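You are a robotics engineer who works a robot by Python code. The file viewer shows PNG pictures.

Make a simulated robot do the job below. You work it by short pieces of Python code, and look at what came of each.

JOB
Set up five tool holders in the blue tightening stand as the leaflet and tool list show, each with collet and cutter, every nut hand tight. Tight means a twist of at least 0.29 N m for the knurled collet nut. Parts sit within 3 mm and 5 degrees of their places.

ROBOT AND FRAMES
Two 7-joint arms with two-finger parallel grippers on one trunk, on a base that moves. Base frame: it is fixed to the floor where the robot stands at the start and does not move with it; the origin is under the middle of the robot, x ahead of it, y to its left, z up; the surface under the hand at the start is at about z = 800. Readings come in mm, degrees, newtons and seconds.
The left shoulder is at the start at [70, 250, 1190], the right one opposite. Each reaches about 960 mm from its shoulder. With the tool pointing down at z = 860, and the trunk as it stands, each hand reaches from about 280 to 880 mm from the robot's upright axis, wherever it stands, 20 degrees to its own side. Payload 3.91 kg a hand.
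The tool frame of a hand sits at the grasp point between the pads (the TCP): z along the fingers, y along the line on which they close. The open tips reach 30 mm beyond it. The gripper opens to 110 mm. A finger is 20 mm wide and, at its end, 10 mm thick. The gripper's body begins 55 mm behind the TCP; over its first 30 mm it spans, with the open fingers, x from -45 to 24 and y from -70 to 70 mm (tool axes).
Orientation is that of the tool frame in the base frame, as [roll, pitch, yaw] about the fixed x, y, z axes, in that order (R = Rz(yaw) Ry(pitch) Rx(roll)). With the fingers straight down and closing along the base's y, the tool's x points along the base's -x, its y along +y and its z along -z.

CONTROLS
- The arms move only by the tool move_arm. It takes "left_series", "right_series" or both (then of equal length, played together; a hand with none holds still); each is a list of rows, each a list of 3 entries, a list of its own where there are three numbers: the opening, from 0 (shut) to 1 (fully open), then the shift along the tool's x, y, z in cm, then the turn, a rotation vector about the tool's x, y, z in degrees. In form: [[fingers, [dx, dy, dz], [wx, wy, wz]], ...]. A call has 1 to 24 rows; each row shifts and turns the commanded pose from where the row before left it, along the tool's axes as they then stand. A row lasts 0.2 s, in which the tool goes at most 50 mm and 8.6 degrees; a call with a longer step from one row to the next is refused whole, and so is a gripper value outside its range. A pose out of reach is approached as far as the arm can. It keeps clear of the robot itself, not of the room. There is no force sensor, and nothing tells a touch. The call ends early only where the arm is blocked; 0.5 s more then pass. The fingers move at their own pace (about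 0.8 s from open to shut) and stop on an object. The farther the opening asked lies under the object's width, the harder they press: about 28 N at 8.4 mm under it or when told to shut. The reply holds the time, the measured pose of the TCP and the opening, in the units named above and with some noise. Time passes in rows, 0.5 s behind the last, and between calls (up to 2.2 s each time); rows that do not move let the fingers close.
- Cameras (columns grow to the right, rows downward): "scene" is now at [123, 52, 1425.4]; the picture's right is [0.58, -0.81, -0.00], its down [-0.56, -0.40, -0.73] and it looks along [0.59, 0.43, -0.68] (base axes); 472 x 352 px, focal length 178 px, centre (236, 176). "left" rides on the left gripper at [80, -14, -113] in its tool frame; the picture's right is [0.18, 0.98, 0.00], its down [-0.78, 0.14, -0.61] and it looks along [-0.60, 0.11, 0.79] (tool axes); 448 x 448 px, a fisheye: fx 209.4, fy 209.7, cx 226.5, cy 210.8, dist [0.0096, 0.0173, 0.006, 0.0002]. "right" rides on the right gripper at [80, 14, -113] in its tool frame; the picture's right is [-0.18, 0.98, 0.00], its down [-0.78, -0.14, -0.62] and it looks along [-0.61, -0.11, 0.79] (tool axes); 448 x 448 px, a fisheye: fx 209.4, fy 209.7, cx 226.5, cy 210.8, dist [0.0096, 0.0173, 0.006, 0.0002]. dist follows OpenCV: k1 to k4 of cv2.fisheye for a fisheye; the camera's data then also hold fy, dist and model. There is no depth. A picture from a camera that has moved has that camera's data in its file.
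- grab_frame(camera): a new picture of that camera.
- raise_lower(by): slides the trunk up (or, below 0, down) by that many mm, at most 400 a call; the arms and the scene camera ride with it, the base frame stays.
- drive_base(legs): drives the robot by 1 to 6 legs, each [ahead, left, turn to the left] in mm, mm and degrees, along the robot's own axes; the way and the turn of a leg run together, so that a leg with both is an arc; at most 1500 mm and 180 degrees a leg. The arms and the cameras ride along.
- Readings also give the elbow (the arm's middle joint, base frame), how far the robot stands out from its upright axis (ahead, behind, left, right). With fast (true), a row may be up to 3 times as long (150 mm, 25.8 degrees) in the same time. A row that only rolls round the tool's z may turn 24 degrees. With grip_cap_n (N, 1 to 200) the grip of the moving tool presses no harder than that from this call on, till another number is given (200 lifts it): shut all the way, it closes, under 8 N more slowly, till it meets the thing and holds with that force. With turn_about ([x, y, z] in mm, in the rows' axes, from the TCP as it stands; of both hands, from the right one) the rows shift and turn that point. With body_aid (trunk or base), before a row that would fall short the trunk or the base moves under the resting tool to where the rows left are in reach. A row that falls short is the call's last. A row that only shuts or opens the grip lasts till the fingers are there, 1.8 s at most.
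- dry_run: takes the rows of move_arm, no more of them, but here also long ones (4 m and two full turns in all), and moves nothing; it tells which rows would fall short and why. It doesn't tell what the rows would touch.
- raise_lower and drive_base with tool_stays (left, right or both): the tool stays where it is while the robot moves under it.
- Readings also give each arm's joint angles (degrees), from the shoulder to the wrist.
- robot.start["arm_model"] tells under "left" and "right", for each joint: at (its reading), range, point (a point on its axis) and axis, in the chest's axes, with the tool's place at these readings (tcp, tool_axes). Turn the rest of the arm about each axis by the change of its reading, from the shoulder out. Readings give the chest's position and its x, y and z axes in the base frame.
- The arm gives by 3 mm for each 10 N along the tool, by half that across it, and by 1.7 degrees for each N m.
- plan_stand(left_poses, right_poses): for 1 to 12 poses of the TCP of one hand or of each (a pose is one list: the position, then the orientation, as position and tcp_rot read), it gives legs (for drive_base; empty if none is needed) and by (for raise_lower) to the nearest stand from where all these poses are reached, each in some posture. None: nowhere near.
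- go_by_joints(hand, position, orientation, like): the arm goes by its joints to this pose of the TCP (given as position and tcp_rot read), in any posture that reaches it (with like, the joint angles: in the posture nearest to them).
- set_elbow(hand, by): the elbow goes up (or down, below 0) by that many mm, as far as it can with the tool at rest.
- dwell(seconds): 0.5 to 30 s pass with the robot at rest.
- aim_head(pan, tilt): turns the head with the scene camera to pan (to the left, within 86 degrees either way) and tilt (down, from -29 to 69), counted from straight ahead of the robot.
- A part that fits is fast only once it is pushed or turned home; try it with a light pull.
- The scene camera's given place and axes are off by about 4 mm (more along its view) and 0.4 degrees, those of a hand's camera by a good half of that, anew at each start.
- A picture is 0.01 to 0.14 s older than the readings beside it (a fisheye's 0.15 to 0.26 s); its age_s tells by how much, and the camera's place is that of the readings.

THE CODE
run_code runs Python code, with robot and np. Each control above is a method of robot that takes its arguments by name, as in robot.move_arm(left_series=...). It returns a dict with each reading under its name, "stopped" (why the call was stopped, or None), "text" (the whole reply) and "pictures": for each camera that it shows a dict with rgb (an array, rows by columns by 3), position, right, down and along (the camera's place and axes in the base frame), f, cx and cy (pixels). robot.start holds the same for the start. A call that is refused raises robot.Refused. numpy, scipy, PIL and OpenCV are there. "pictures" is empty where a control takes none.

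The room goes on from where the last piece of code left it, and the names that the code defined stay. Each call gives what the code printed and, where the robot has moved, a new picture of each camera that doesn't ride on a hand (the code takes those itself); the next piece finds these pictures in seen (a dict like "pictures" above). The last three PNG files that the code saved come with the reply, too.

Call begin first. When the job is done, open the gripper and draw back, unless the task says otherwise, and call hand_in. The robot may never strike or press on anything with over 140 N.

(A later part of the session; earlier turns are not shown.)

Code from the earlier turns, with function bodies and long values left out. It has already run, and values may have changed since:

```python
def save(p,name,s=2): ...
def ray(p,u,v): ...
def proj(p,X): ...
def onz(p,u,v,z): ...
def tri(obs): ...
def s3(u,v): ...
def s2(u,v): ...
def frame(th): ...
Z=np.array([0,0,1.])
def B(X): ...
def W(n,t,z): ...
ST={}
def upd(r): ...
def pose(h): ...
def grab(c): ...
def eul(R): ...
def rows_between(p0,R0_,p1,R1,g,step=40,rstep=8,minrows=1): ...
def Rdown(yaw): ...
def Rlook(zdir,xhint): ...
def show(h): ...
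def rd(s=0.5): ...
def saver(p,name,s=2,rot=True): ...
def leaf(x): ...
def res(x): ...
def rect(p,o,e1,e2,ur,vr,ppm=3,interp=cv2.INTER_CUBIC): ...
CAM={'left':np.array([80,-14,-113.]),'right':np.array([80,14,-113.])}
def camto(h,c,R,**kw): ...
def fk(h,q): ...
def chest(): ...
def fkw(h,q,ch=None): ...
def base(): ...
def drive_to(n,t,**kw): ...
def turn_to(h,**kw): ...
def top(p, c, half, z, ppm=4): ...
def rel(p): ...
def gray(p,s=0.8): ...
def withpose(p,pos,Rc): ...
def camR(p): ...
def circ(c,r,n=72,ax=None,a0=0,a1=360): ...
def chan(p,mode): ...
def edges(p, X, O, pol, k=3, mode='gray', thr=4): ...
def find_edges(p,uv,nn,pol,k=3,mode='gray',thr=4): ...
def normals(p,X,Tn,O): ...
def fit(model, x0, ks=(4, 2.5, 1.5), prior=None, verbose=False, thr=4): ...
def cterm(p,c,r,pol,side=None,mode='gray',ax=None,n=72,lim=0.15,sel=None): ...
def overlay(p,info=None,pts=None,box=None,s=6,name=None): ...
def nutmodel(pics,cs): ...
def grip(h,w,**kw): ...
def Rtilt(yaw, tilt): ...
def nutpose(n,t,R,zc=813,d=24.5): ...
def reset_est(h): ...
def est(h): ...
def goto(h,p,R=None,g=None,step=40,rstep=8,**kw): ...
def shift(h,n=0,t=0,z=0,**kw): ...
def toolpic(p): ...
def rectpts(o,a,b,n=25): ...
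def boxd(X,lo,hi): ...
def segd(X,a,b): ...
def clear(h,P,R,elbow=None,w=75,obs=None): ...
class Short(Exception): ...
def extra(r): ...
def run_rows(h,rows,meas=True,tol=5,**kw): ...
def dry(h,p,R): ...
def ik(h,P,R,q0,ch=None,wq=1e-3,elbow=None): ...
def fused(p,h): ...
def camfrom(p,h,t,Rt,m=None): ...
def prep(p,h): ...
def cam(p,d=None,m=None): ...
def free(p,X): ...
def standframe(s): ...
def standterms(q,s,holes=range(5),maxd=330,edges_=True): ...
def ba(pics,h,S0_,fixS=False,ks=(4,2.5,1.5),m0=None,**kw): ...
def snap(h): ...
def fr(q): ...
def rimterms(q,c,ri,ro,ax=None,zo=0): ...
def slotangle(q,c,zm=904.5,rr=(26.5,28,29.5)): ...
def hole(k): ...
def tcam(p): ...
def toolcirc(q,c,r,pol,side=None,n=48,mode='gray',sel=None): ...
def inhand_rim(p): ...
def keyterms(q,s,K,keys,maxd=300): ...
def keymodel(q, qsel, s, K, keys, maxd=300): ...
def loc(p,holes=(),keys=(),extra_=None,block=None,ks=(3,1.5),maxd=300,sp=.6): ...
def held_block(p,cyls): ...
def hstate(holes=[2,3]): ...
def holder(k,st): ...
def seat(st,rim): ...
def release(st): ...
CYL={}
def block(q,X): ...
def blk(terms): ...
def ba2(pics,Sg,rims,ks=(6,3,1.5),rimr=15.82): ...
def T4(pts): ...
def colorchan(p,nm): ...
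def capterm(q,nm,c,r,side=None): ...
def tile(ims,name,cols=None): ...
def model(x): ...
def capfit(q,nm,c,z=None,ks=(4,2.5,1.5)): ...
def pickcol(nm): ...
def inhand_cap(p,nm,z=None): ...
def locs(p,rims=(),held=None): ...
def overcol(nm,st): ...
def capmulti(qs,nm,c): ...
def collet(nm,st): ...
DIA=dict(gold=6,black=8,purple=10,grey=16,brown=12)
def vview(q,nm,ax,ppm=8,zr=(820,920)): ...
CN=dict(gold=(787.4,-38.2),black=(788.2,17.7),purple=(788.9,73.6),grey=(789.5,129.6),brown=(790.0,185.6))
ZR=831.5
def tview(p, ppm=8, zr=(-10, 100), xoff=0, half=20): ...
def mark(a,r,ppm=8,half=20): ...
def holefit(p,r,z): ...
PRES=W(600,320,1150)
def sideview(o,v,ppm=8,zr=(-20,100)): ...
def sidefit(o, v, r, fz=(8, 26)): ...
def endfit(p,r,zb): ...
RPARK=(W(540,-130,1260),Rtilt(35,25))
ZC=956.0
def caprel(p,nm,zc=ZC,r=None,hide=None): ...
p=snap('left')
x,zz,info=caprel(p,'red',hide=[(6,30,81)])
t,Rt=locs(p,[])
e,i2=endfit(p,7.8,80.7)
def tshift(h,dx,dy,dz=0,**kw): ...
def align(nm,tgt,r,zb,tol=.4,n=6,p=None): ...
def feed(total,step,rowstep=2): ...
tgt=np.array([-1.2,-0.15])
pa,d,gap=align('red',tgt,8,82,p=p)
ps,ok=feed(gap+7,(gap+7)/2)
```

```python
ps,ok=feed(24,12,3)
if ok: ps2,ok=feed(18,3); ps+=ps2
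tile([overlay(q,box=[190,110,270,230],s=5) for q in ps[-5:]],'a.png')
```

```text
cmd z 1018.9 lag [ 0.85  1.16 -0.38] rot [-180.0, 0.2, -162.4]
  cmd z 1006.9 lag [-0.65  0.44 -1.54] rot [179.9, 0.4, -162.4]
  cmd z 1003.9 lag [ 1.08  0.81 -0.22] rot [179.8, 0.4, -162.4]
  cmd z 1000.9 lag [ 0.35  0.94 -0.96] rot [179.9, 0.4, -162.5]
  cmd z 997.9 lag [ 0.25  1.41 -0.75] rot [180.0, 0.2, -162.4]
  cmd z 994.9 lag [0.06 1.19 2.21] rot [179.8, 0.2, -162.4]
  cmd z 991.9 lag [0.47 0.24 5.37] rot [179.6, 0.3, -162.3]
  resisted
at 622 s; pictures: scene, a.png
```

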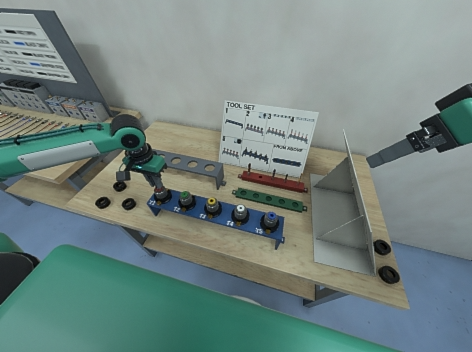

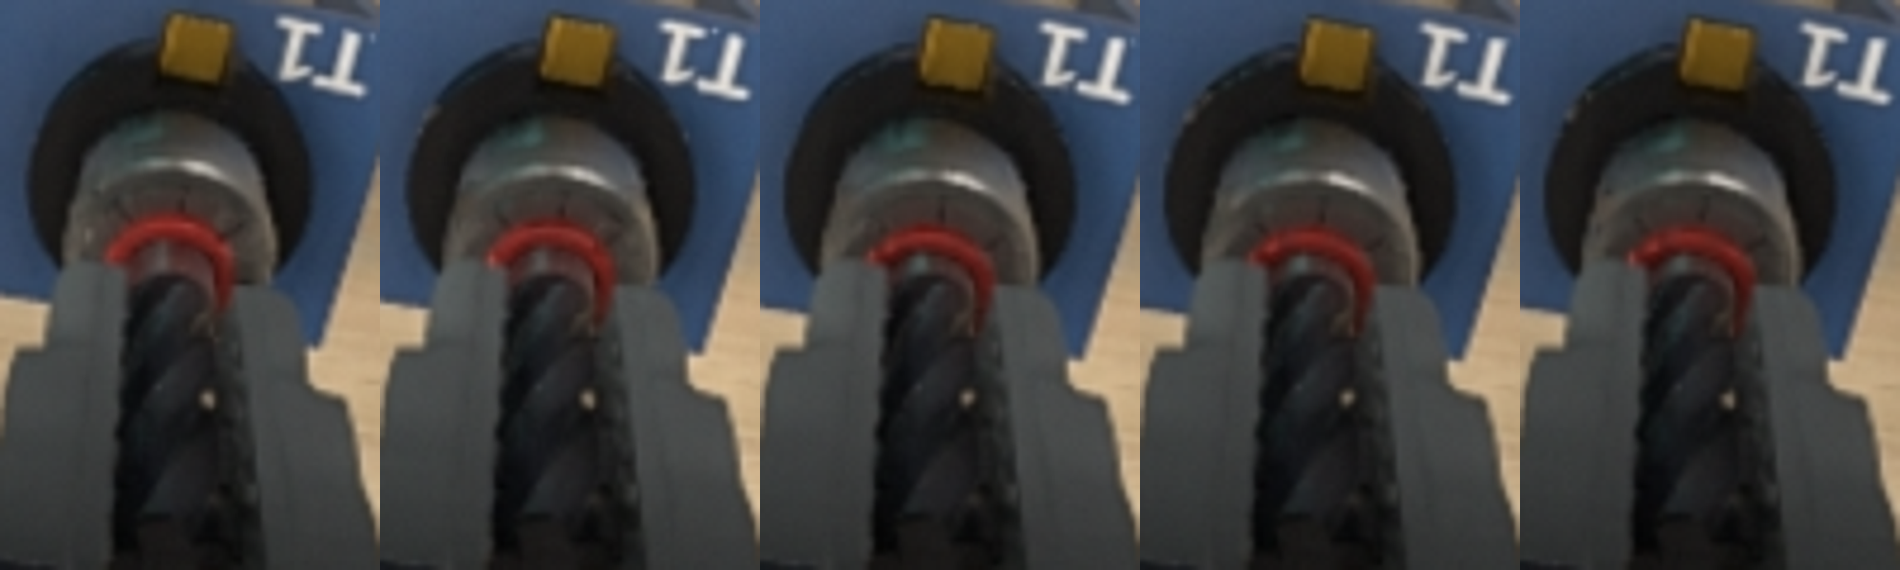

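```python
def letgo(w=40):
    shift('left',z=4.5,step=3,meas=False); grip('left',w); p=snap('left'); shift('left',z=90,step=20); return p
p=letgo(); CYL[0].append((9,956,1025))
ZBOT=804.3
Robs=Rtilt(66,55); Pobs=W(590,90,1135)-Robs@CAM['right']; print(B(Pobs))
def pickcut(nm,zg=887):
    r=DIA[nm]/2
    goto('left',est('left')[0]*[1,1,0]+1090*Z,Rdown(0)); goto('left',W(720,CN[nm][1],1090),Rdown(0),g=(2*r+20)/110)
    goto('left',W(*CN[nm],975),Rdown(0),step=30); goto('left',W(*CN[nm],zg),Rdown(0),step=12)
    p=snap('left'); x,info=holefit(p,r+.4,B(p['F'][0])[2]-ZR); print(nm,'hole in hand',x,info['rms'],info['n'])
    if abs(x[1]+.2)>.5 or abs(x[0]-1.7)>1.5:
        assert np.abs(x).max()<5; tshift('left',.7*(x[0]-1.7),x[1]+.2)
    w=grip('left',0); p2=snap('left'); zb=(2*B(p2['F'][0])[2]+B(p2['est'][0])[2])/3-ZBOT; print('w',w,'zb',zb)
    assert 2*r-3<w<2*r+1.5
    shift('left',z=36,step=6); shift('left',z=60,step=20); p3=snap('left')
    return zb,[p,p2,p3]
def present(nm,zb):
    r=DIA[nm]/2
    goto('left',W(750,CN[nm][1]+40,1150),Rdown(0)); goto('left',PRES,Rdown(0))
    goto('right',W(590,80,1220),Rtilt(55,40)); goto('right',Pobs,Robs,step=25)
    o=snap('right'); v=snap('left')
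    goto('right',W(590,80,1220),Rtilt(55,40)); goto('right',*RPARK)
    x,info=sidefit(o,v,r); print('side',x,info['rms'],info['n'])
    e,i2=endfit(v,r-.2,zb-1.2); print('end',e,i2['rms'],i2['n'])
    return x,e,[mark(sideview(o,v,6),r,ppm=6,half=25),overlay(o,info,box=[200,110,310,230],s=6),overlay(v,i2,box=[195,120,255,240],s=6),mark(tview(v,6,zr=(-10,110)),r,ppm=6)]
zb,ps=pickcut('brown'); x,e,ims=present('brown',zb)
tile([np.concatenate(ims,1)],'a.png')
```

```text
[ 659.1   210.79 1135.72]
brown hole in hand [1.28 0.54] 0.2945360299520919 [21]
w 11.2 zb 82.40287782333496
side [-0.49 11.13  0.65  0.89  5.7 ] 0.28052945805408946 [13, 23, 24, 24]
end [0.04 0.23] 0.14371556724959783 [19]
at 652 s; pictures: scene, a.png
```

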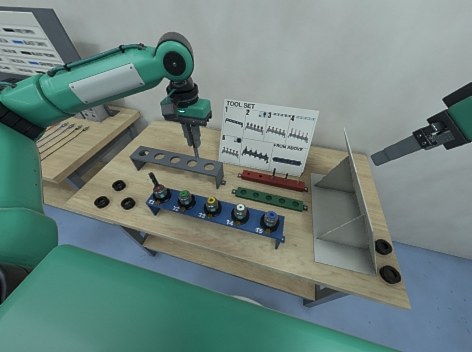

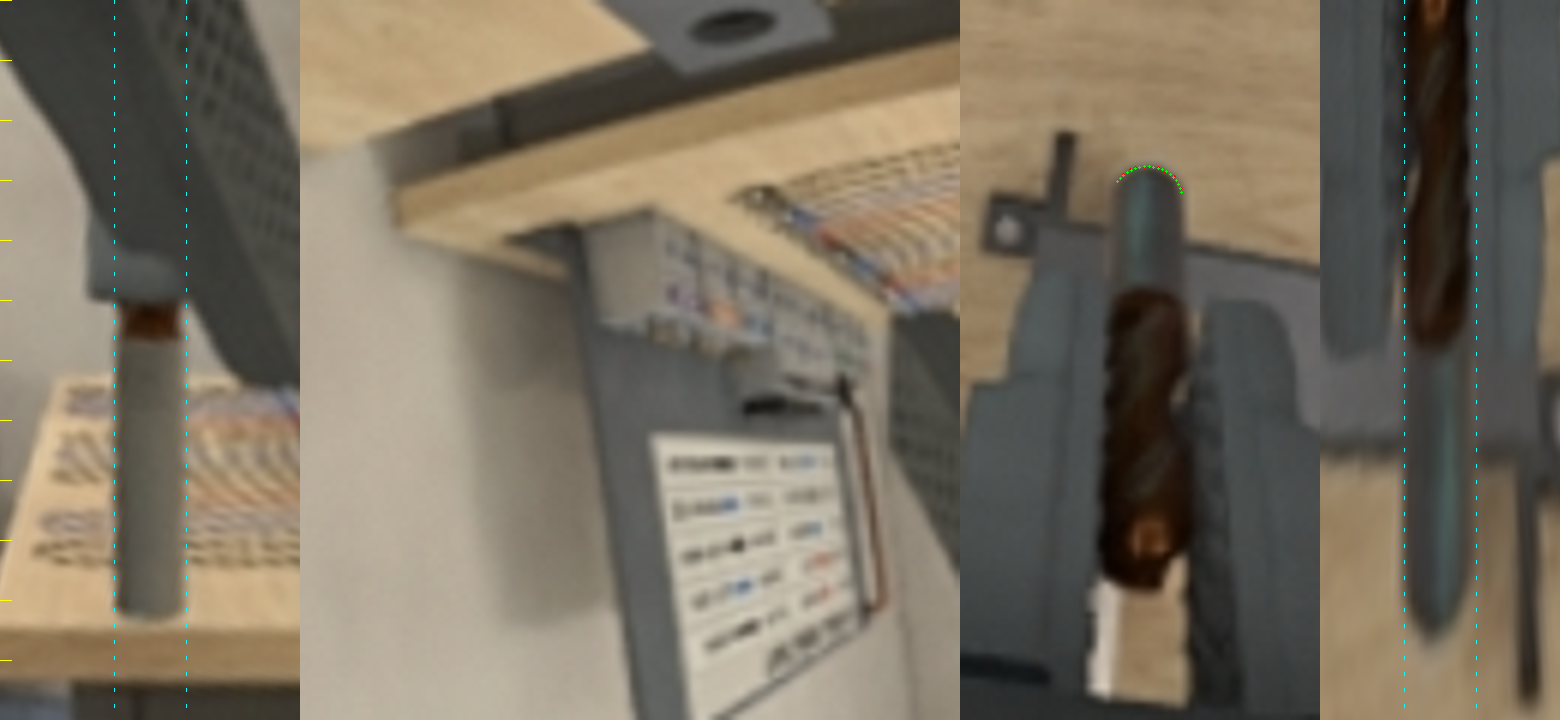

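```python
def insert(nm,col,st,tgt,zb):
    r=DIA[nm]/2; R=Rdown(0); c=W(*hole(st),0)-R@np.r_[tgt,0]
    goto('left',c+1135*Z,R); goto('left',c+(ZC+zb+20)*Z,R,step=25); goto('left',c+(ZC+zb+4.5)*Z,R,step=8)
    pa,d,gap=align(col,np.array(tgt),r,zb)
    ps,ok=feed(gap+7,(gap+7)/2)
    if ok:
        p2,ok=feed(28,14,3); ps+=p2
    if ok:
        p2,_=feed(12,3); ps+=p2
    depth=ZC+zb-B(ps[-1]['F'][0])[2]; print('depth',depth)
    return depth,[overlay(q,box=[190,110,270,230],s=5) for q in [pa,ps[0],ps[min(1,len(ps)-1)],ps[-1]]]
depth,ims=insert('brown','yellow',2,[0.2,0.15],zb); tile(ims,'a.png')
if 39<depth<43: letgo(34); CYL[2].append((7,956,1015))
```

```text
off [-0.62 -1.14] gap 5.3 rms 0.17 r 11.97
  off [0.4 0.3] gap 3.0 rms 0.12 r 11.95
  off [ 0.16 -0.26] gap 2.4 rms 0.14 r 12.05
  cmd z 1036.3 lag [ 0.37  0.95 -0.23] rot [180.0, 0.0, -162.5]
  cmd z 1031.6 lag [ 0.72  0.55 -0.39] rot [180.0, 0.0, -162.5]
  cmd z 1017.6 lag [-0.17  0.13  0.75] rot [180.0, 0.0, -162.5]
  cmd z 1003.6 lag [-1.07  0.42  0.25] rot [180.0, 0.0, -162.5]
  cmd z 1000.6 lag [ 0.02  1.09 -0.26] rot [180.0, 0.0, -162.5]
  cmd z 997.6 lag [-0.8   0.87 -0.29] rot [180.0, 0.0, -162.5]
  cmd z 994.6 lag [-0.72  0.68  2.44] rot [179.8, 0.0, -162.3]
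  cmd z 991.6 lag [-0.65  0.09  6.13] rot [179.8, 0.1, -162.6]
  resisted
depth 40.63756976056186
at 672 s; pictures: scene, a.png
```

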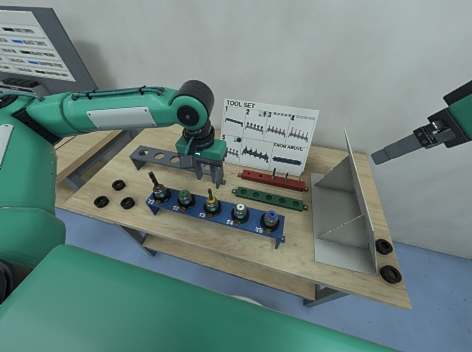

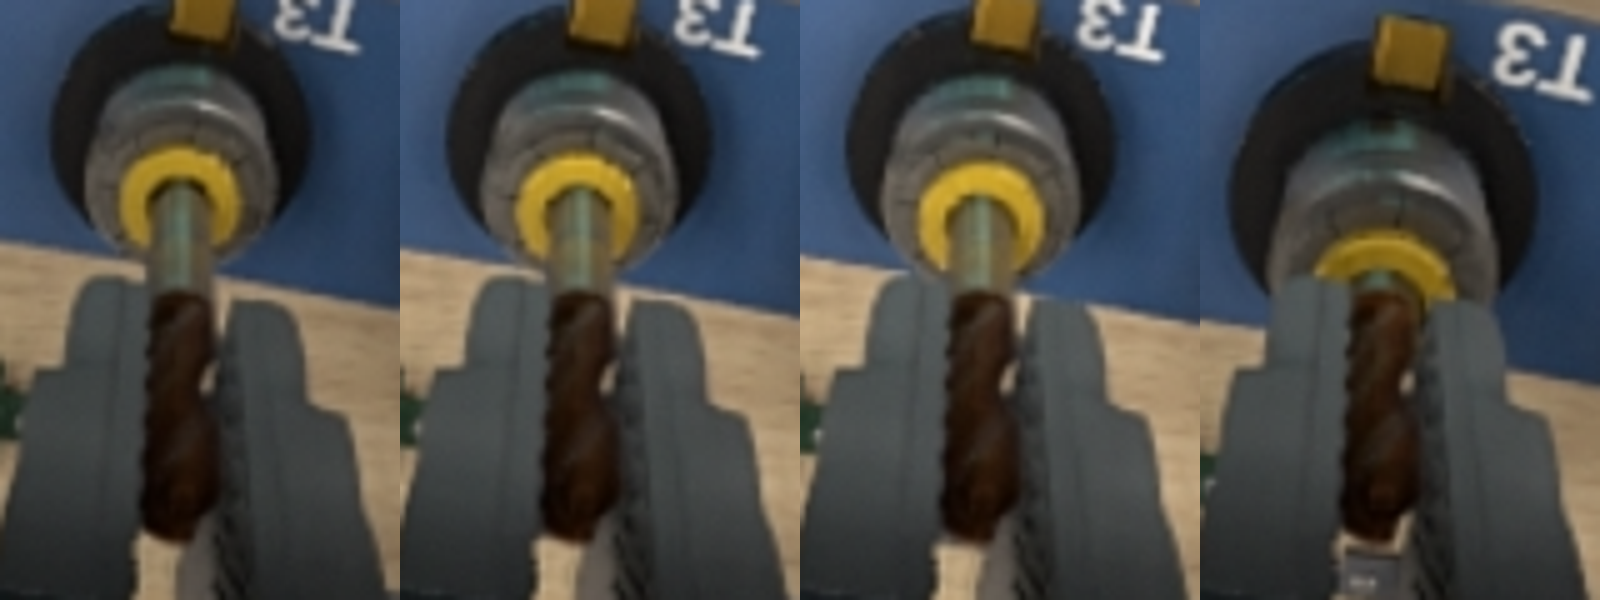

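```python
Robs=Rtilt(66,55); Pobs=W(522,100,1135)-Robs@CAM['right']; print(B(Pobs))
def present(nm,zb):
    r=DIA[nm]/2
    goto('left',W(750,CN[nm][1]+40,1150),Rdown(0)); goto('left',PRES,Rdown(-19.5))
    goto('right',W(570,80,1220),Rtilt(55,40)); goto('right',Pobs,Robs,step=25)
    o=snap('right'); v=snap('left')
    goto('right',W(570,80,1220),Rtilt(55,40)); goto('right',*RPARK)
    x,info=sidefit(o,v,r); print('side',x,info['rms'],info['n'])
    e,i2=endfit(v,r-.2,zb-1.2); print('end',e,i2['rms'],i2['n'])
    return x,e,[mark(sideview(o,v,6),r,ppm=6,half=25),overlay(o,info,box=[200,110,310,230],s=6),overlay(v,i2,box=[195,120,255,240],s=6),mark(tview(v,6,zr=(-10,110)),r,ppm=6)]
zb,ps=pickcut('purple'); x,e,ims=present('purple',zb)
tile([np.concatenate(ims,1)],'a.png')
```

```text
[ 591.1   220.79 1135.72]
purple hole in hand [2.   0.28] 0.16731155126111508 [21]
w 8.8 zb 83.00662049760274
side [ 0.42 10.54  1.34  1.05  4.31] 0.2234322486522178 [24, 24, 21, 24]
end [ 0.19 -0.17] 0.13452726766682577 [15]
at 696 s; pictures: scene, a.png
```

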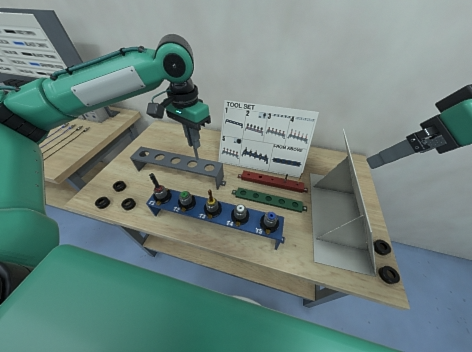

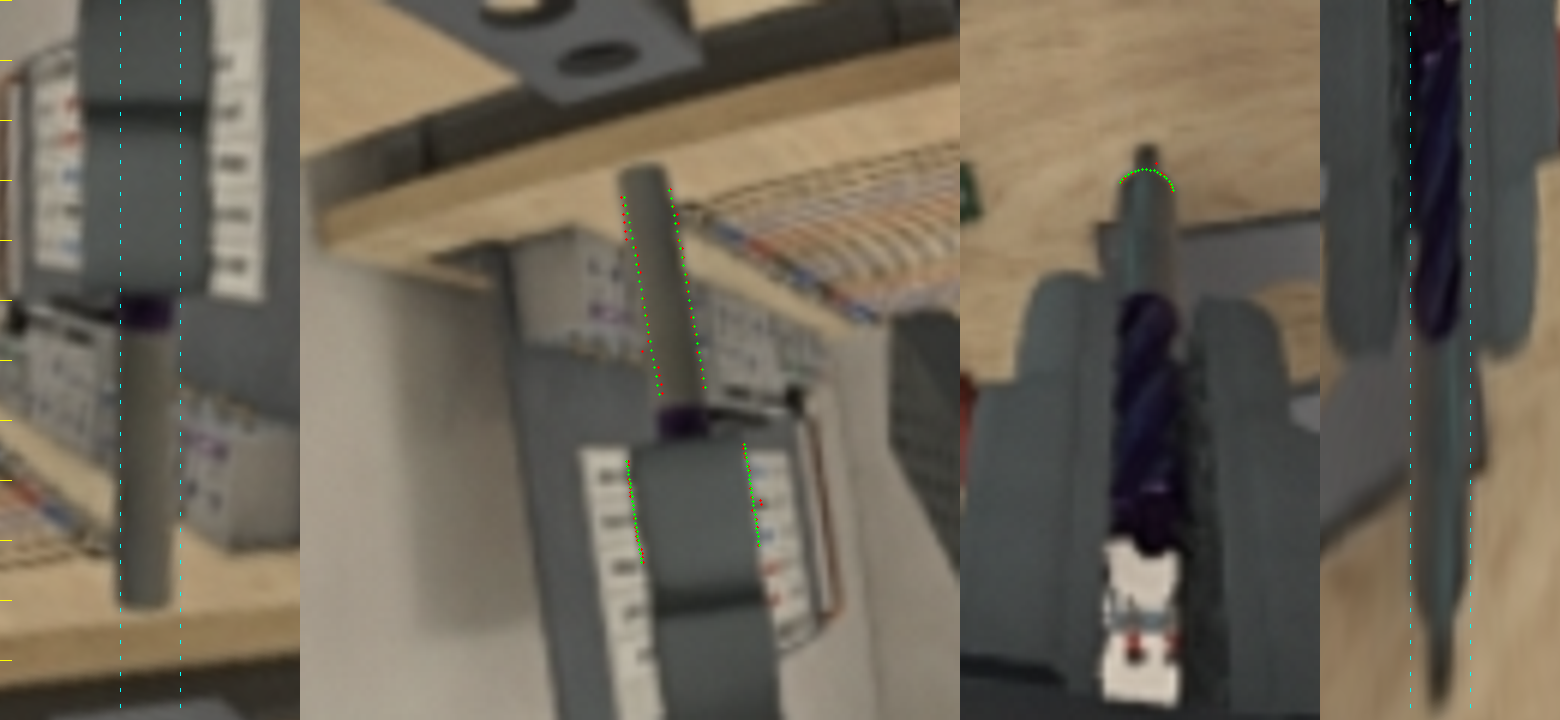

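```python
def feed(total,step,rowstep=2):
    out=[]
    for i in range(int(np.ceil(total/step-1e-6))):
        shift('left',z=-min(step,total-i*step),step=rowstep,meas=False); p=snap('left')
        lag=B(p['F'][0]-p['est'][0]); out.append(p); print(f'  cmd z {B(p["est"][0])[2]:.1f} lag {lag} rot {ST["left_tcp_rot"]}')
        if lag[2]>2.2: print('  resisted'); return out,False
    return out,True
zb=82.5
depth,ims=insert('purple','blue',4,[0.75,-0.1],zb); tile(ims,'a.png')
if 39<depth<43:
    letgo(32); CYL[4].append((6,956,1007))
    zb,ps=pickcut('black',885); x,e,ims=present('black',zb)
    tile([np.concatenate(ims,1)],'b.png')
```

```text
off [-0.82 -0.38] gap 5.1 rms 0.14 r 11.88
  off [-0.09 -0.12] gap 3.3 rms 0.15 r 11.84
  cmd z 1036.6 lag [-0.16 -0.92  0.8 ] rot [-179.7, -0.1, -162.6]
  cmd z 1031.5 lag [-0.34 -0.08 -0.56] rot [-179.9, 0.0, -162.6]
  cmd z 1017.5 lag [0.17 0.41 0.03] rot [-179.9, 0.0, -162.6]
  cmd z 1003.5 lag [-1.01 -0.23  0.71] rot [-179.9, 0.0, -162.6]
  cmd z 1000.5 lag [0.01 0.04 0.02] rot [-179.8, -0.1, -162.5]
  cmd z 997.5 lag [-0.59  0.18  0.76] rot [-179.8, -0.1, -162.5]
  cmd z 994.5 lag [-0.05  0.03  2.93] rot [-179.7, 0.1, -162.5]
  resisted
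depth 41.08439488619342
black hole in hand [0.27 0.47] 0.12500667044532537 [21]
w 6.9 zb 80.56605751865231
side [-0.34 10.55  0.3  -0.57  3.59] 0.2959159081550699 [24, 24, 23, 24]
end [1.16 0.77] 0.8133946117217133 [15]
at 740 s; pictures: scene, a.png, b.png
```

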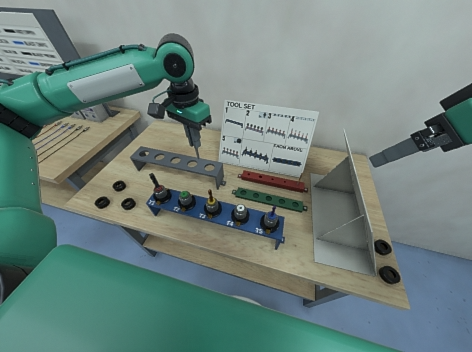

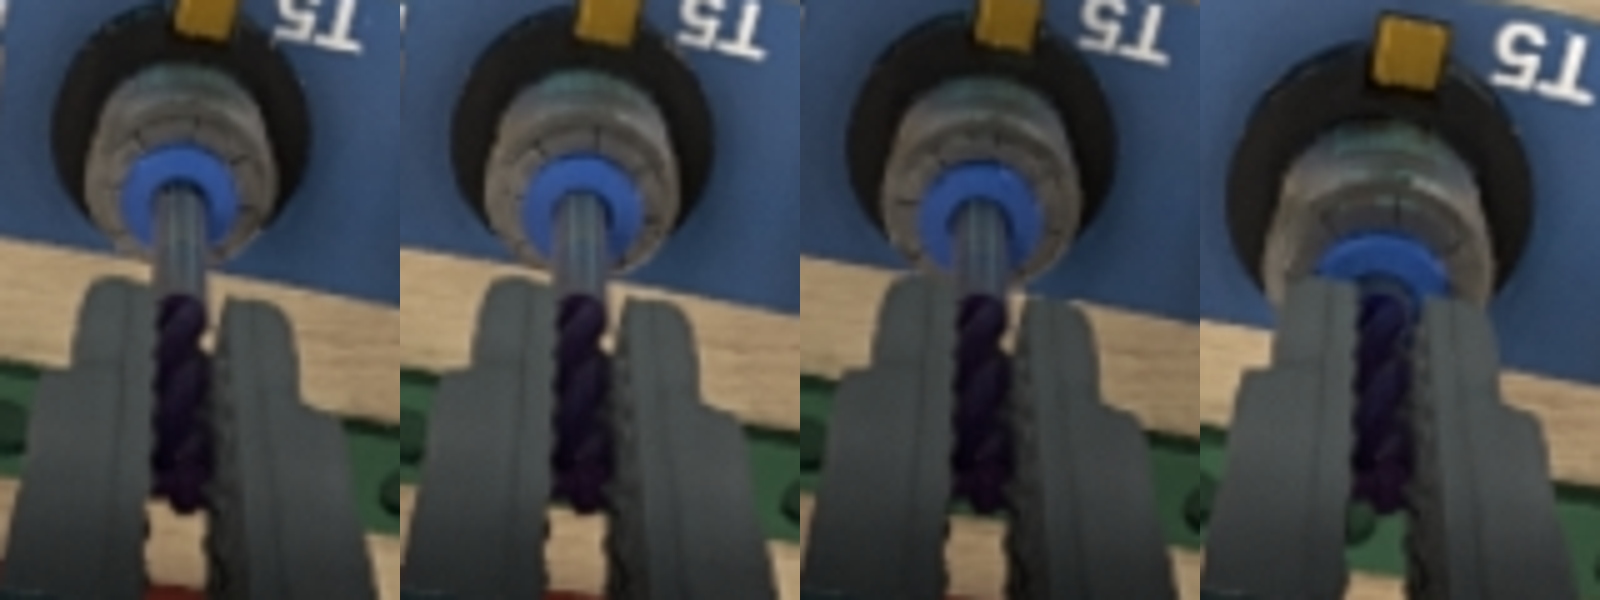

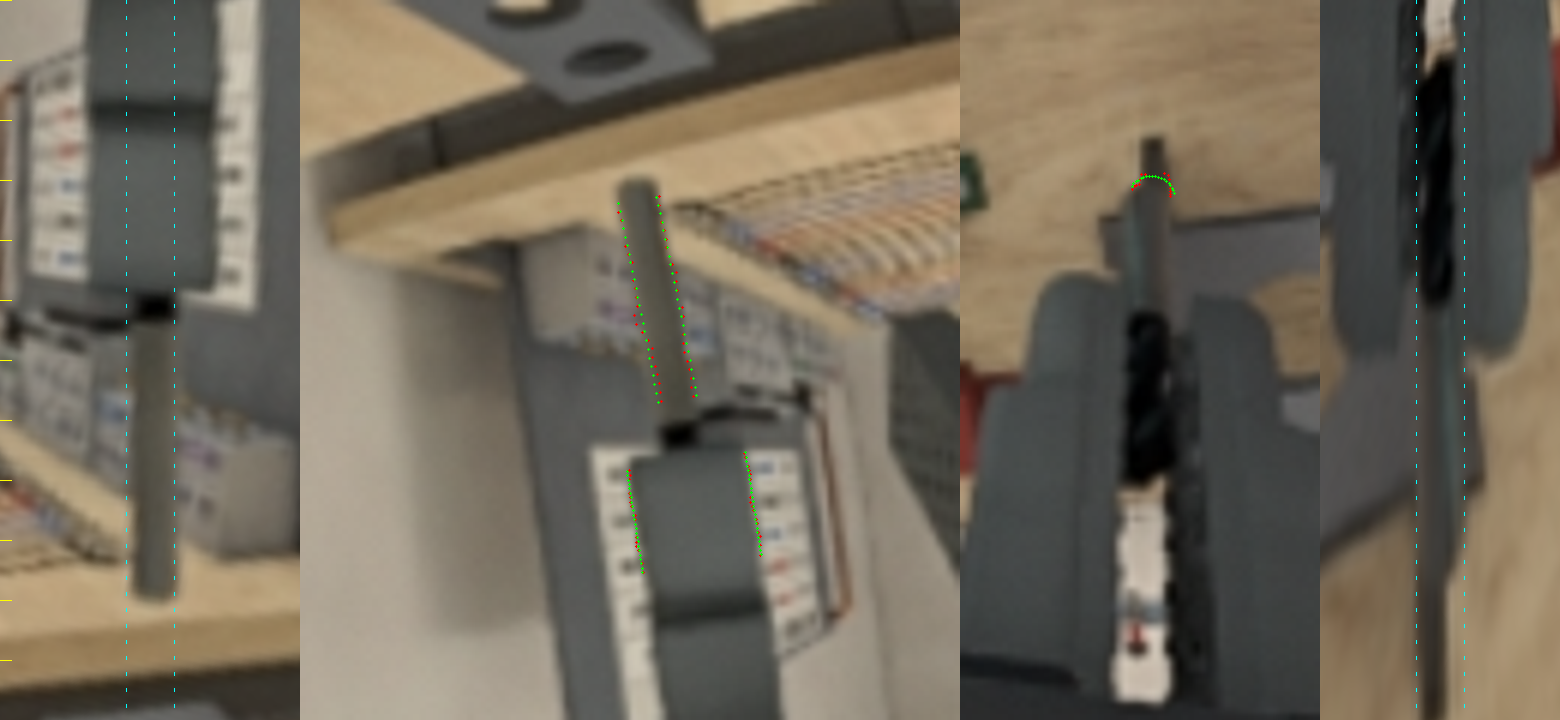

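```python
goto('left',W(585,200,1135),Rdown(0)); v=snap('left'); e,i2=endfit(v,3.8,zb-1.2); print(e,i2['rms'],i2['n'])
tile([overlay(v,i2,box=[195,120,255,180],s=10)],'b.png')
if i2['rms']<.3 and abs(e[0]+.5)<1.3:
    depth,ims=insert('black','white',3,[(e[0]-.5)/2,e[1]*.7],zb); tile(ims,'a.png')
    if 39<depth<43: letgo(30); CYL[3].append((5,956,995))
```

```text
[1.33 1.79] 0.37234853759909087 [14]
at 742 s; pictures: scene, b.png
```

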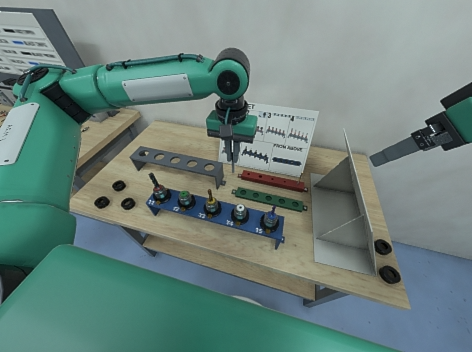

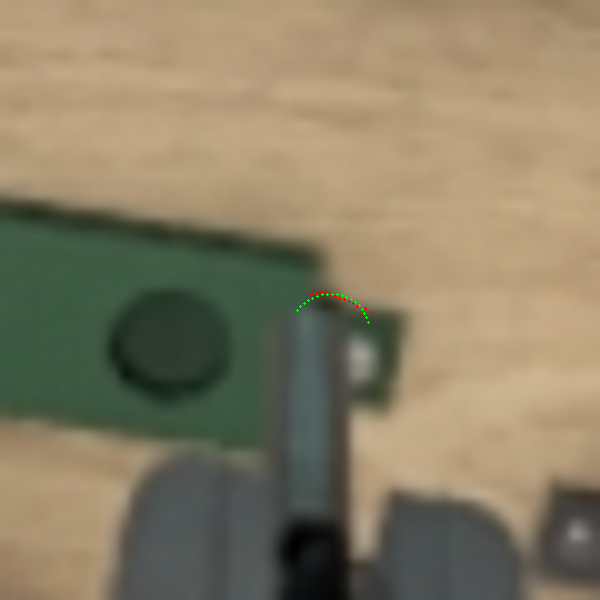

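```python
WOOD=W(525,210,1135)
goto('left',WOOD,Rdown(0)); v=snap('left'); e,i2=endfit(v,3.8,zb-1.2); print(e,i2['rms'],i2['n'])
tile([overlay(v,i2,box=[195,120,255,180],s=10)],'b.png')
if i2['rms']<.3 and abs(e[0]+.5)<1.3:
    depth,ims=insert('black','white',3,[(e[0]-.5)/2,e[1]*.7],zb); tile(ims,'a.png')
    if 39<depth<43: letgo(30); CYL[3].append((5,956,995))
```

```text
[-0.63 -0.17] 0.14409775512244388 [19]
  off [-0.23 -0.71] gap 4.5 rms 0.15 r 12.01
  off [0.36 0.07] gap 3.1 rms 0.16 r 11.98
  cmd z 1034.7 lag [-0.77  0.96 -0.17] rot [179.8, 0.0, -162.7]
  cmd z 1029.6 lag [-0.37  0.63  0.77] rot [179.9, 0.0, -162.7]
  cmd z 1015.6 lag [-0.55  1.75 -0.27] rot [180.0, 0.1, -162.7]
  cmd z 1001.6 lag [-0.96  1.16  1.4 ] rot [179.8, 0.0, -162.7]
  cmd z 998.6 lag [0.36 0.02 0.48] rot [179.8, -0.1, -162.7]
  cmd z 995.6 lag [0.82 1.59 0.44] rot [-179.7, 0.0, -162.8]
  cmd z 992.6 lag [0.63 1.61 3.34] rot [-179.8, 0.0, -162.7]
  resisted
depth 40.59807288902766
at 761 s; pictures: scene, b.png, a.png
```

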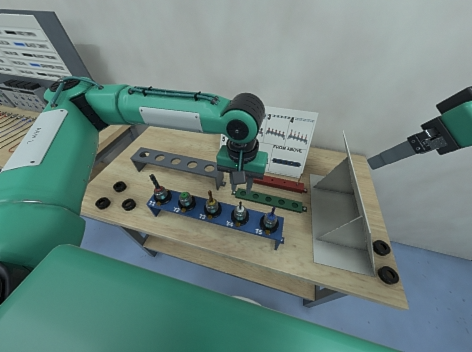

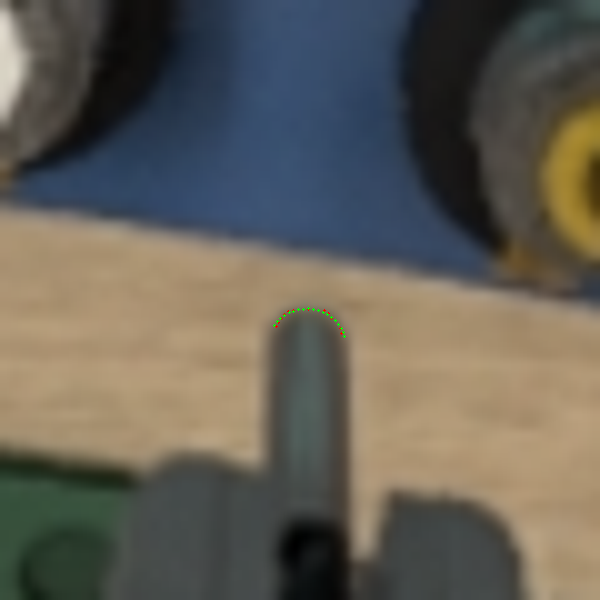

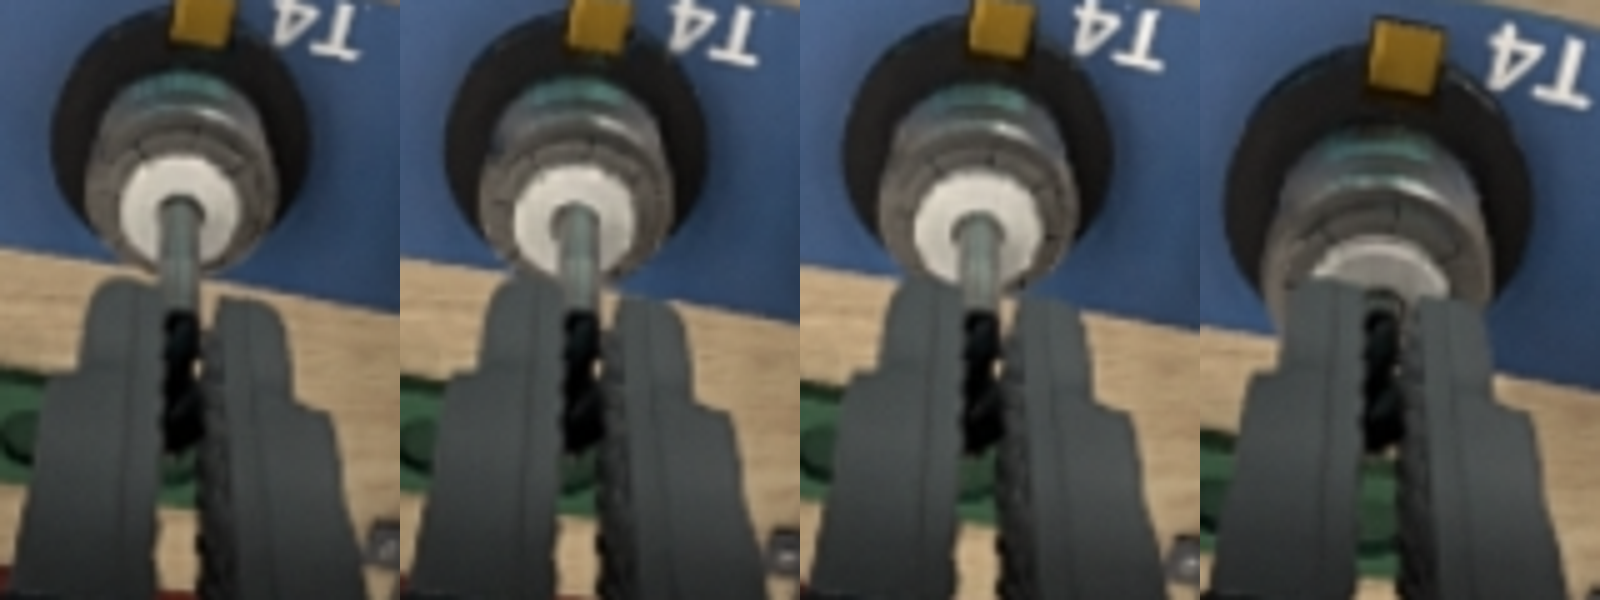

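```python
print(dry('left',W(*CN['gold'],975),Rdown(0)))
zb,ps=pickcut('gold',886); show('left'); x,e,ims=present('gold',zb)
goto('left',WOOD,Rdown(0)); v=snap('left'); e,i2=endfit(v,2.8,zb-1.0); print(e,i2['rms'],i2['n'])
tile([np.concatenate(ims[:2]+[overlay(v,i2,box=[195,120,255,240],s=6),mark(tview(v,6,zr=(-10,110)),3,ppm=6)],1)],'a.png')
```

```text
every row is in reach
gold hole in hand [ 1.7  -2.11] 0.12640686977763624 [21]
w 4.9 zb 81.4536533914378
left B [787.86 -38.6  982.6 ] rot [ 179.8   -0.1 -162.7] w 4.9 q [87.1, -6.3, -92.5, 51.1, 88.9, -86.4, 57.2] elbowB [ 569.1   261.26 1202.2 ]
side [ 0.17 10.53  1.04  0.59  2.41] 0.28053727675855683 [24, 24, 24, 24]
end [ 3.57 -0.41] 0.47648545585180485 [14]
[-0.02 -0.08] 0.1469356175336911 [19]
at 785 s; pictures: scene, a.png
```

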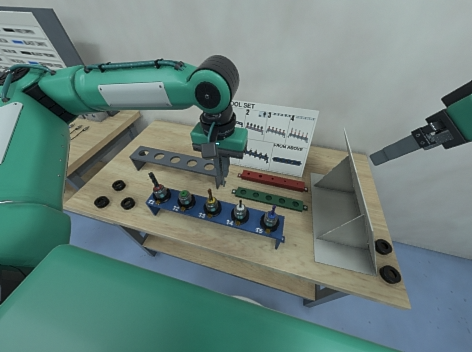

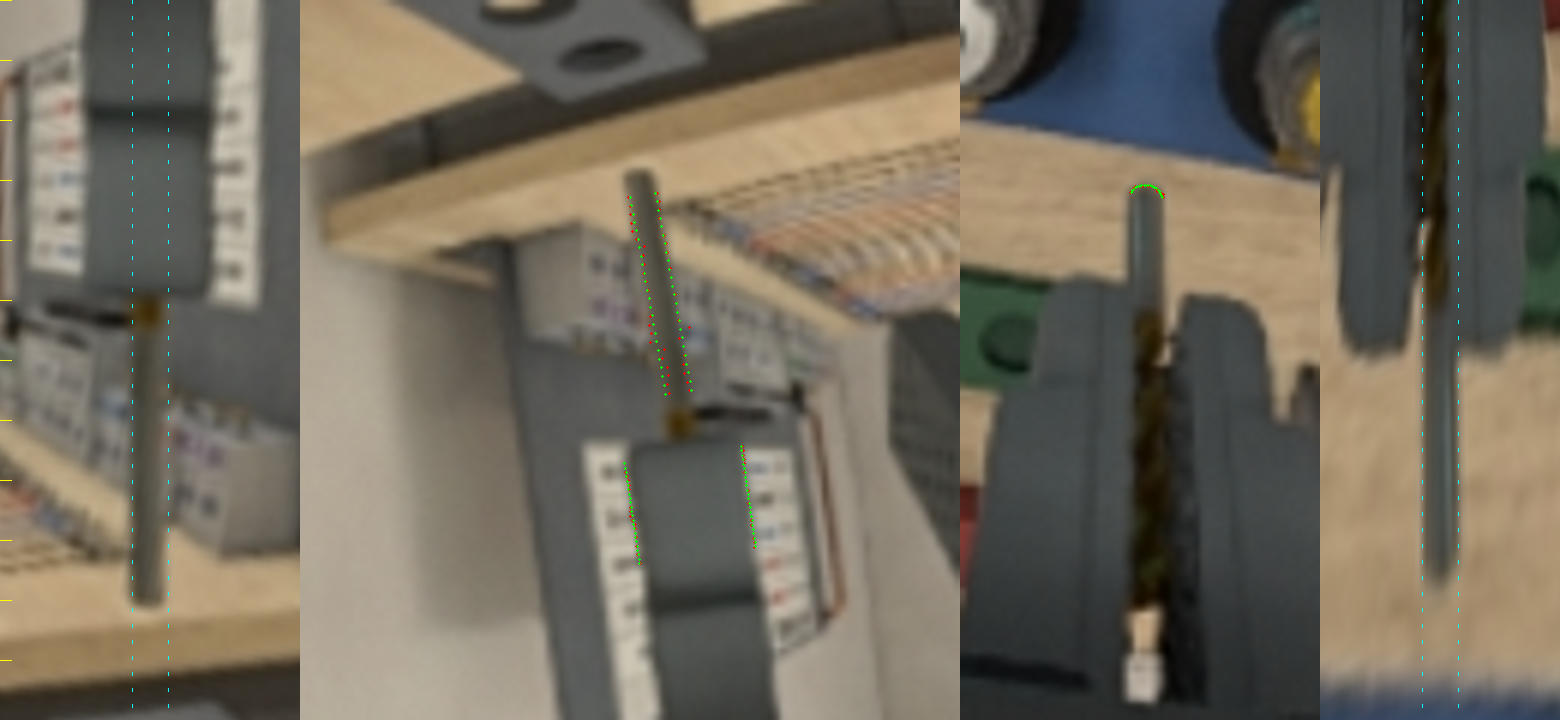

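```python
depth,ims=insert('gold','green',1,[0.25,-0.1],zb); tile(ims,'a.png')
if 39<depth<43:
    letgo(30); CYL[1].append((4,956,1018))
    goto('left',W(520,300,1110),Rtilt(0,20),g=1); C1=snap('left'); overlay(C1,box=[0,20,448,260],s=4,name='b.png')
```

```text
off [-0.3   1.13] gap 4.3 rms 0.11 r 11.81
  off [ 0.49 -0.95] gap 3.3 rms 0.14 r 11.82
  off [-0.25  0.35] gap 2.6 rms 0.15 r 11.82
  off [-0.45 -0.54] gap 2.7 rms 0.13 r 11.79
  off [-0.4  -0.46] gap 2.7 rms 0.15 r 11.75
  off [ 0.78 -0.68] gap 2.9 rms 0.16 r 11.81
  cmd z 1035.2 lag [-0.95  0.47 -1.73] rot [-179.8, 0.0, -162.4]
  cmd z 1030.2 lag [-0.04  1.27 -0.74] rot [-179.8, 0.0, -162.4]
  cmd z 1016.2 lag [ 0.7   0.99 -1.59] rot [-179.8, 0.0, -162.4]
  cmd z 1002.2 lag [ 0.08 -0.19 -0.14] rot [-179.8, 0.0, -162.4]
  cmd z 999.2 lag [ 0.2   0.16 -0.73] rot [-179.8, 0.0, -162.4]
  cmd z 996.2 lag [0.72 1.56 0.32] rot [-179.7, 0.1, -162.4]
  cmd z 993.2 lag [-0.45  0.21  4.16] rot [180.0, 0.3, -162.4]
  resisted
depth 40.08139152569822
at 811 s; pictures: scene, a.png, b.png
```

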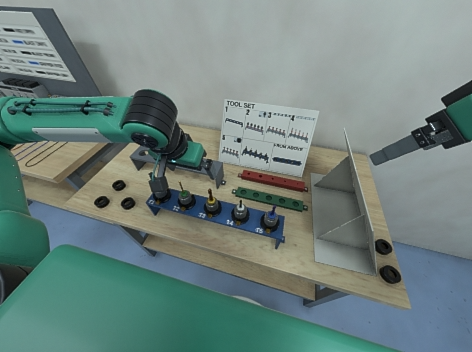

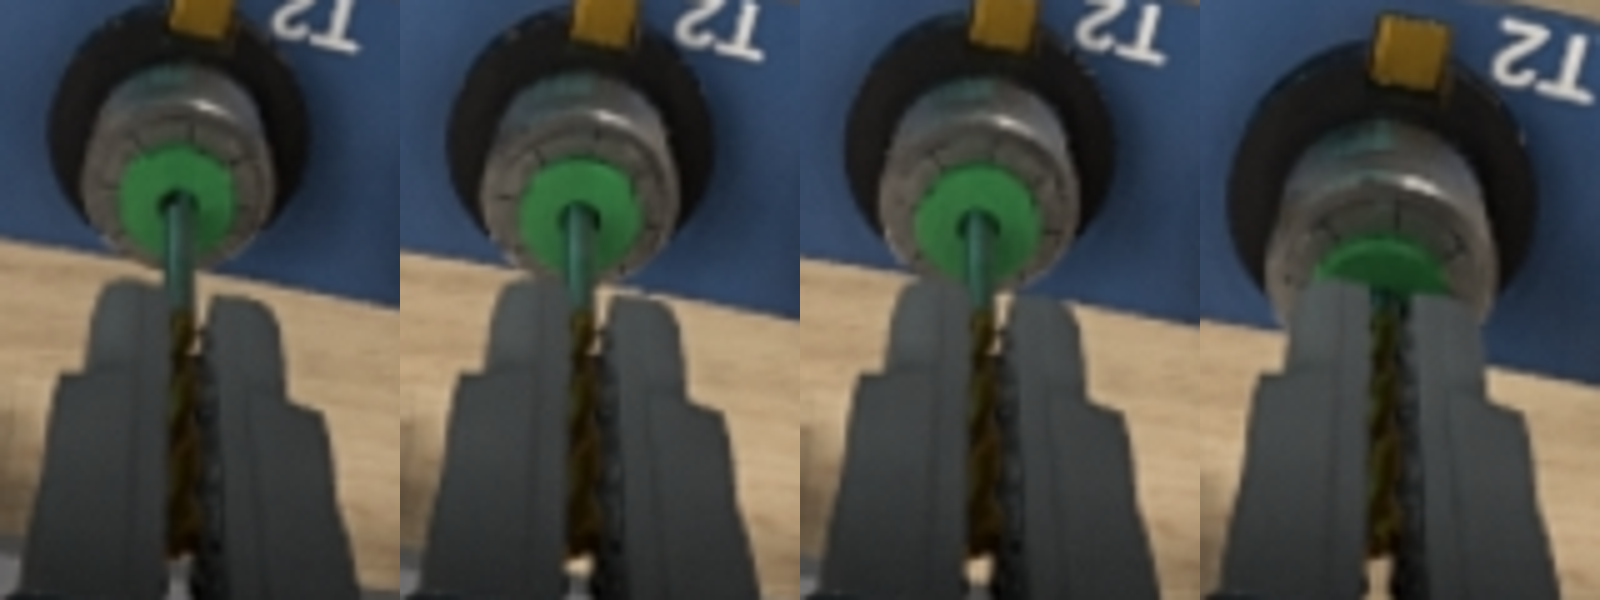

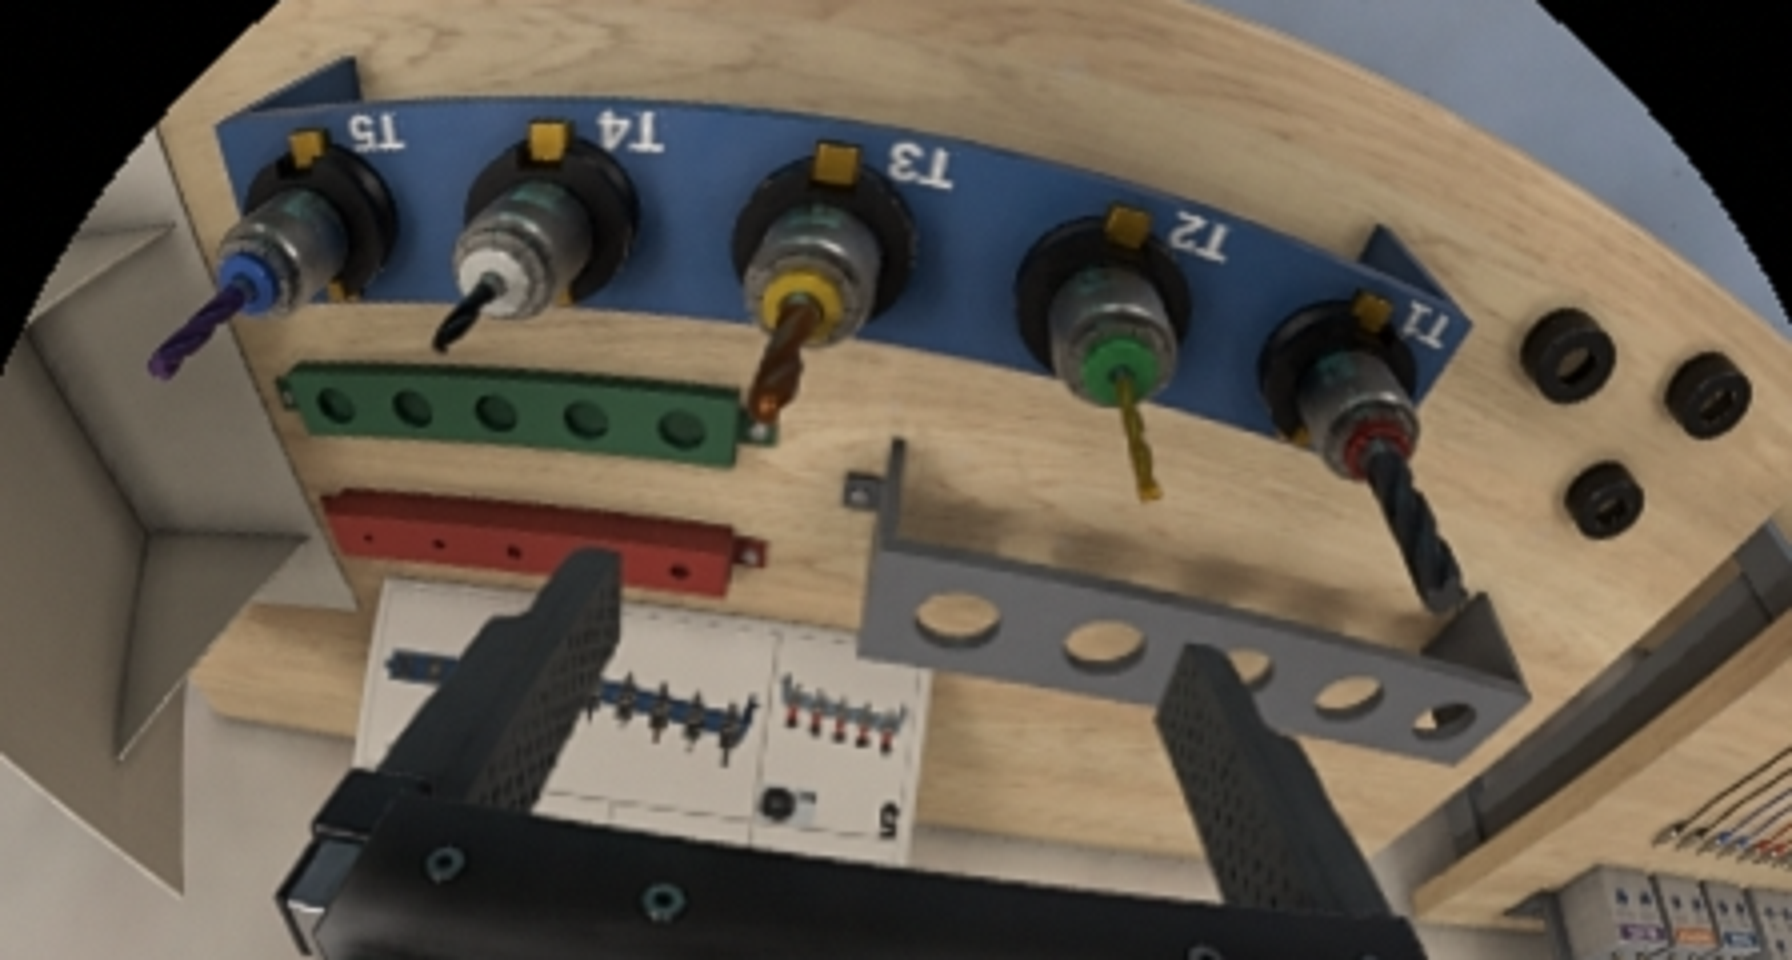

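```python
ZT=823.8
def nutfit(p,c,zt=ZT,ks=(6,3,1.5)):
    q=cam(p)
    def m(x): return [cterm(q,W(x[0],x[1],zt-.7),x[2],1,'far',sel=fr(q)),cterm(q,W(x[0],x[1],zt-21.5),x[2],1,'near',sel=fr(q))]
    return fit(m,[c[0],c[1],24.8],ks=ks)
def nut_inhand(p,z0,free_z=False,x0=(0,0)):
    q=tcam(p); sel=lambda X,O:np.abs(O[:,1])<.75
    def m(x):
        z=x[2] if free_z else z0
        return [toolcirc(q,[x[0],x[1],z+.7],24.8,1,'far',sel=sel,n=72),toolcirc(q,[x[0],x[1],z+21.5],24.8,1,'near',sel=sel,n=72)]
    return fit(m,[*x0,z0] if free_z else list(x0),ks=(4,2,1.5))
def picknut(h,c,yaw=0,zg=841,zsafe=1110):
    R=Rdown(yaw)
    goto(h,W(c[0],c[1],zsafe),R,g=72/110); goto(h,W(c[0],c[1],900),R,step=30)
    p=snap(h); x,info=nutfit(p,c); d=x[:2]-B(p['F'][0])[:2]; print('nut',x,info['rms'],info['n'],'d',d); assert info['rms']<.5 and abs(x[2]-24.8)<1
    shift(h,n=d[0],t=d[1],z=zg+12-B(est(h)[0])[2],step=12); shift(h,z=-12,step=6)
    for i in range(4):
        p=snap(h); z0=(2*B(p['F'][0])[2]+B(p['est'][0])[2])/3-ZT; x,info=nut_inhand(p,z0); print('  in hand',x,z0,info['rms'],info['n'])
        if abs(x[0])<.5 and abs(x[1])<1.5: break
        tshift(h,x[0]*.8,x[1]*.8)
    w=grip(h,0); p=snap(h); x,info=nut_inhand(p,z0); print('  held',w,x,info['rms']); assert 47<w<51
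    shift(h,z=30,step=10); p2=snap(h); x,i2=nut_inhand(p2,z0); xf,_=nut_inhand(p2,z0,True); print('  lifted',x,i2['rms'],'free z',xf)
    return x,z0,[overlay(p,info,box=[170,125,285,240],s=6),overlay(p2,i2,box=[170,125,285,240],s=6)]
q=cam(C1); NUTS=[B(onz(q,u/4-.4,20+v/4-.4,814))[:2] for u,v in [(1568,356),(1709,395),(1604,500)]]; print(NUTS)
goto('left',W(520,400,1120),Rdown(0))
xn,z0,ims=picknut('left',NUTS[0]); tile(ims,'a.png')
```

```text
[array([507.25, 636.32]), array([483.56, 746.43]), array([577.98, 737.15])]
nut [507.41 638.7   24.68] 0.15665773485719 [43, 29] d [-1.41  0.4 ]
  in hand [-1.03  1.35] 16.929287340172664 0.4217660227063827 [19, 19]
  in hand [-0.14  0.39] 17.324057206442717 0.2625613643885745 [19, 19]
  held 49.5 [-0.27  0.11] 0.15360010816709418
  lifted [-0.3   0.08] 0.14788979324256551 free z [-0.41  0.11 17.5 ]
at 823 s; pictures: scene, a.png
```

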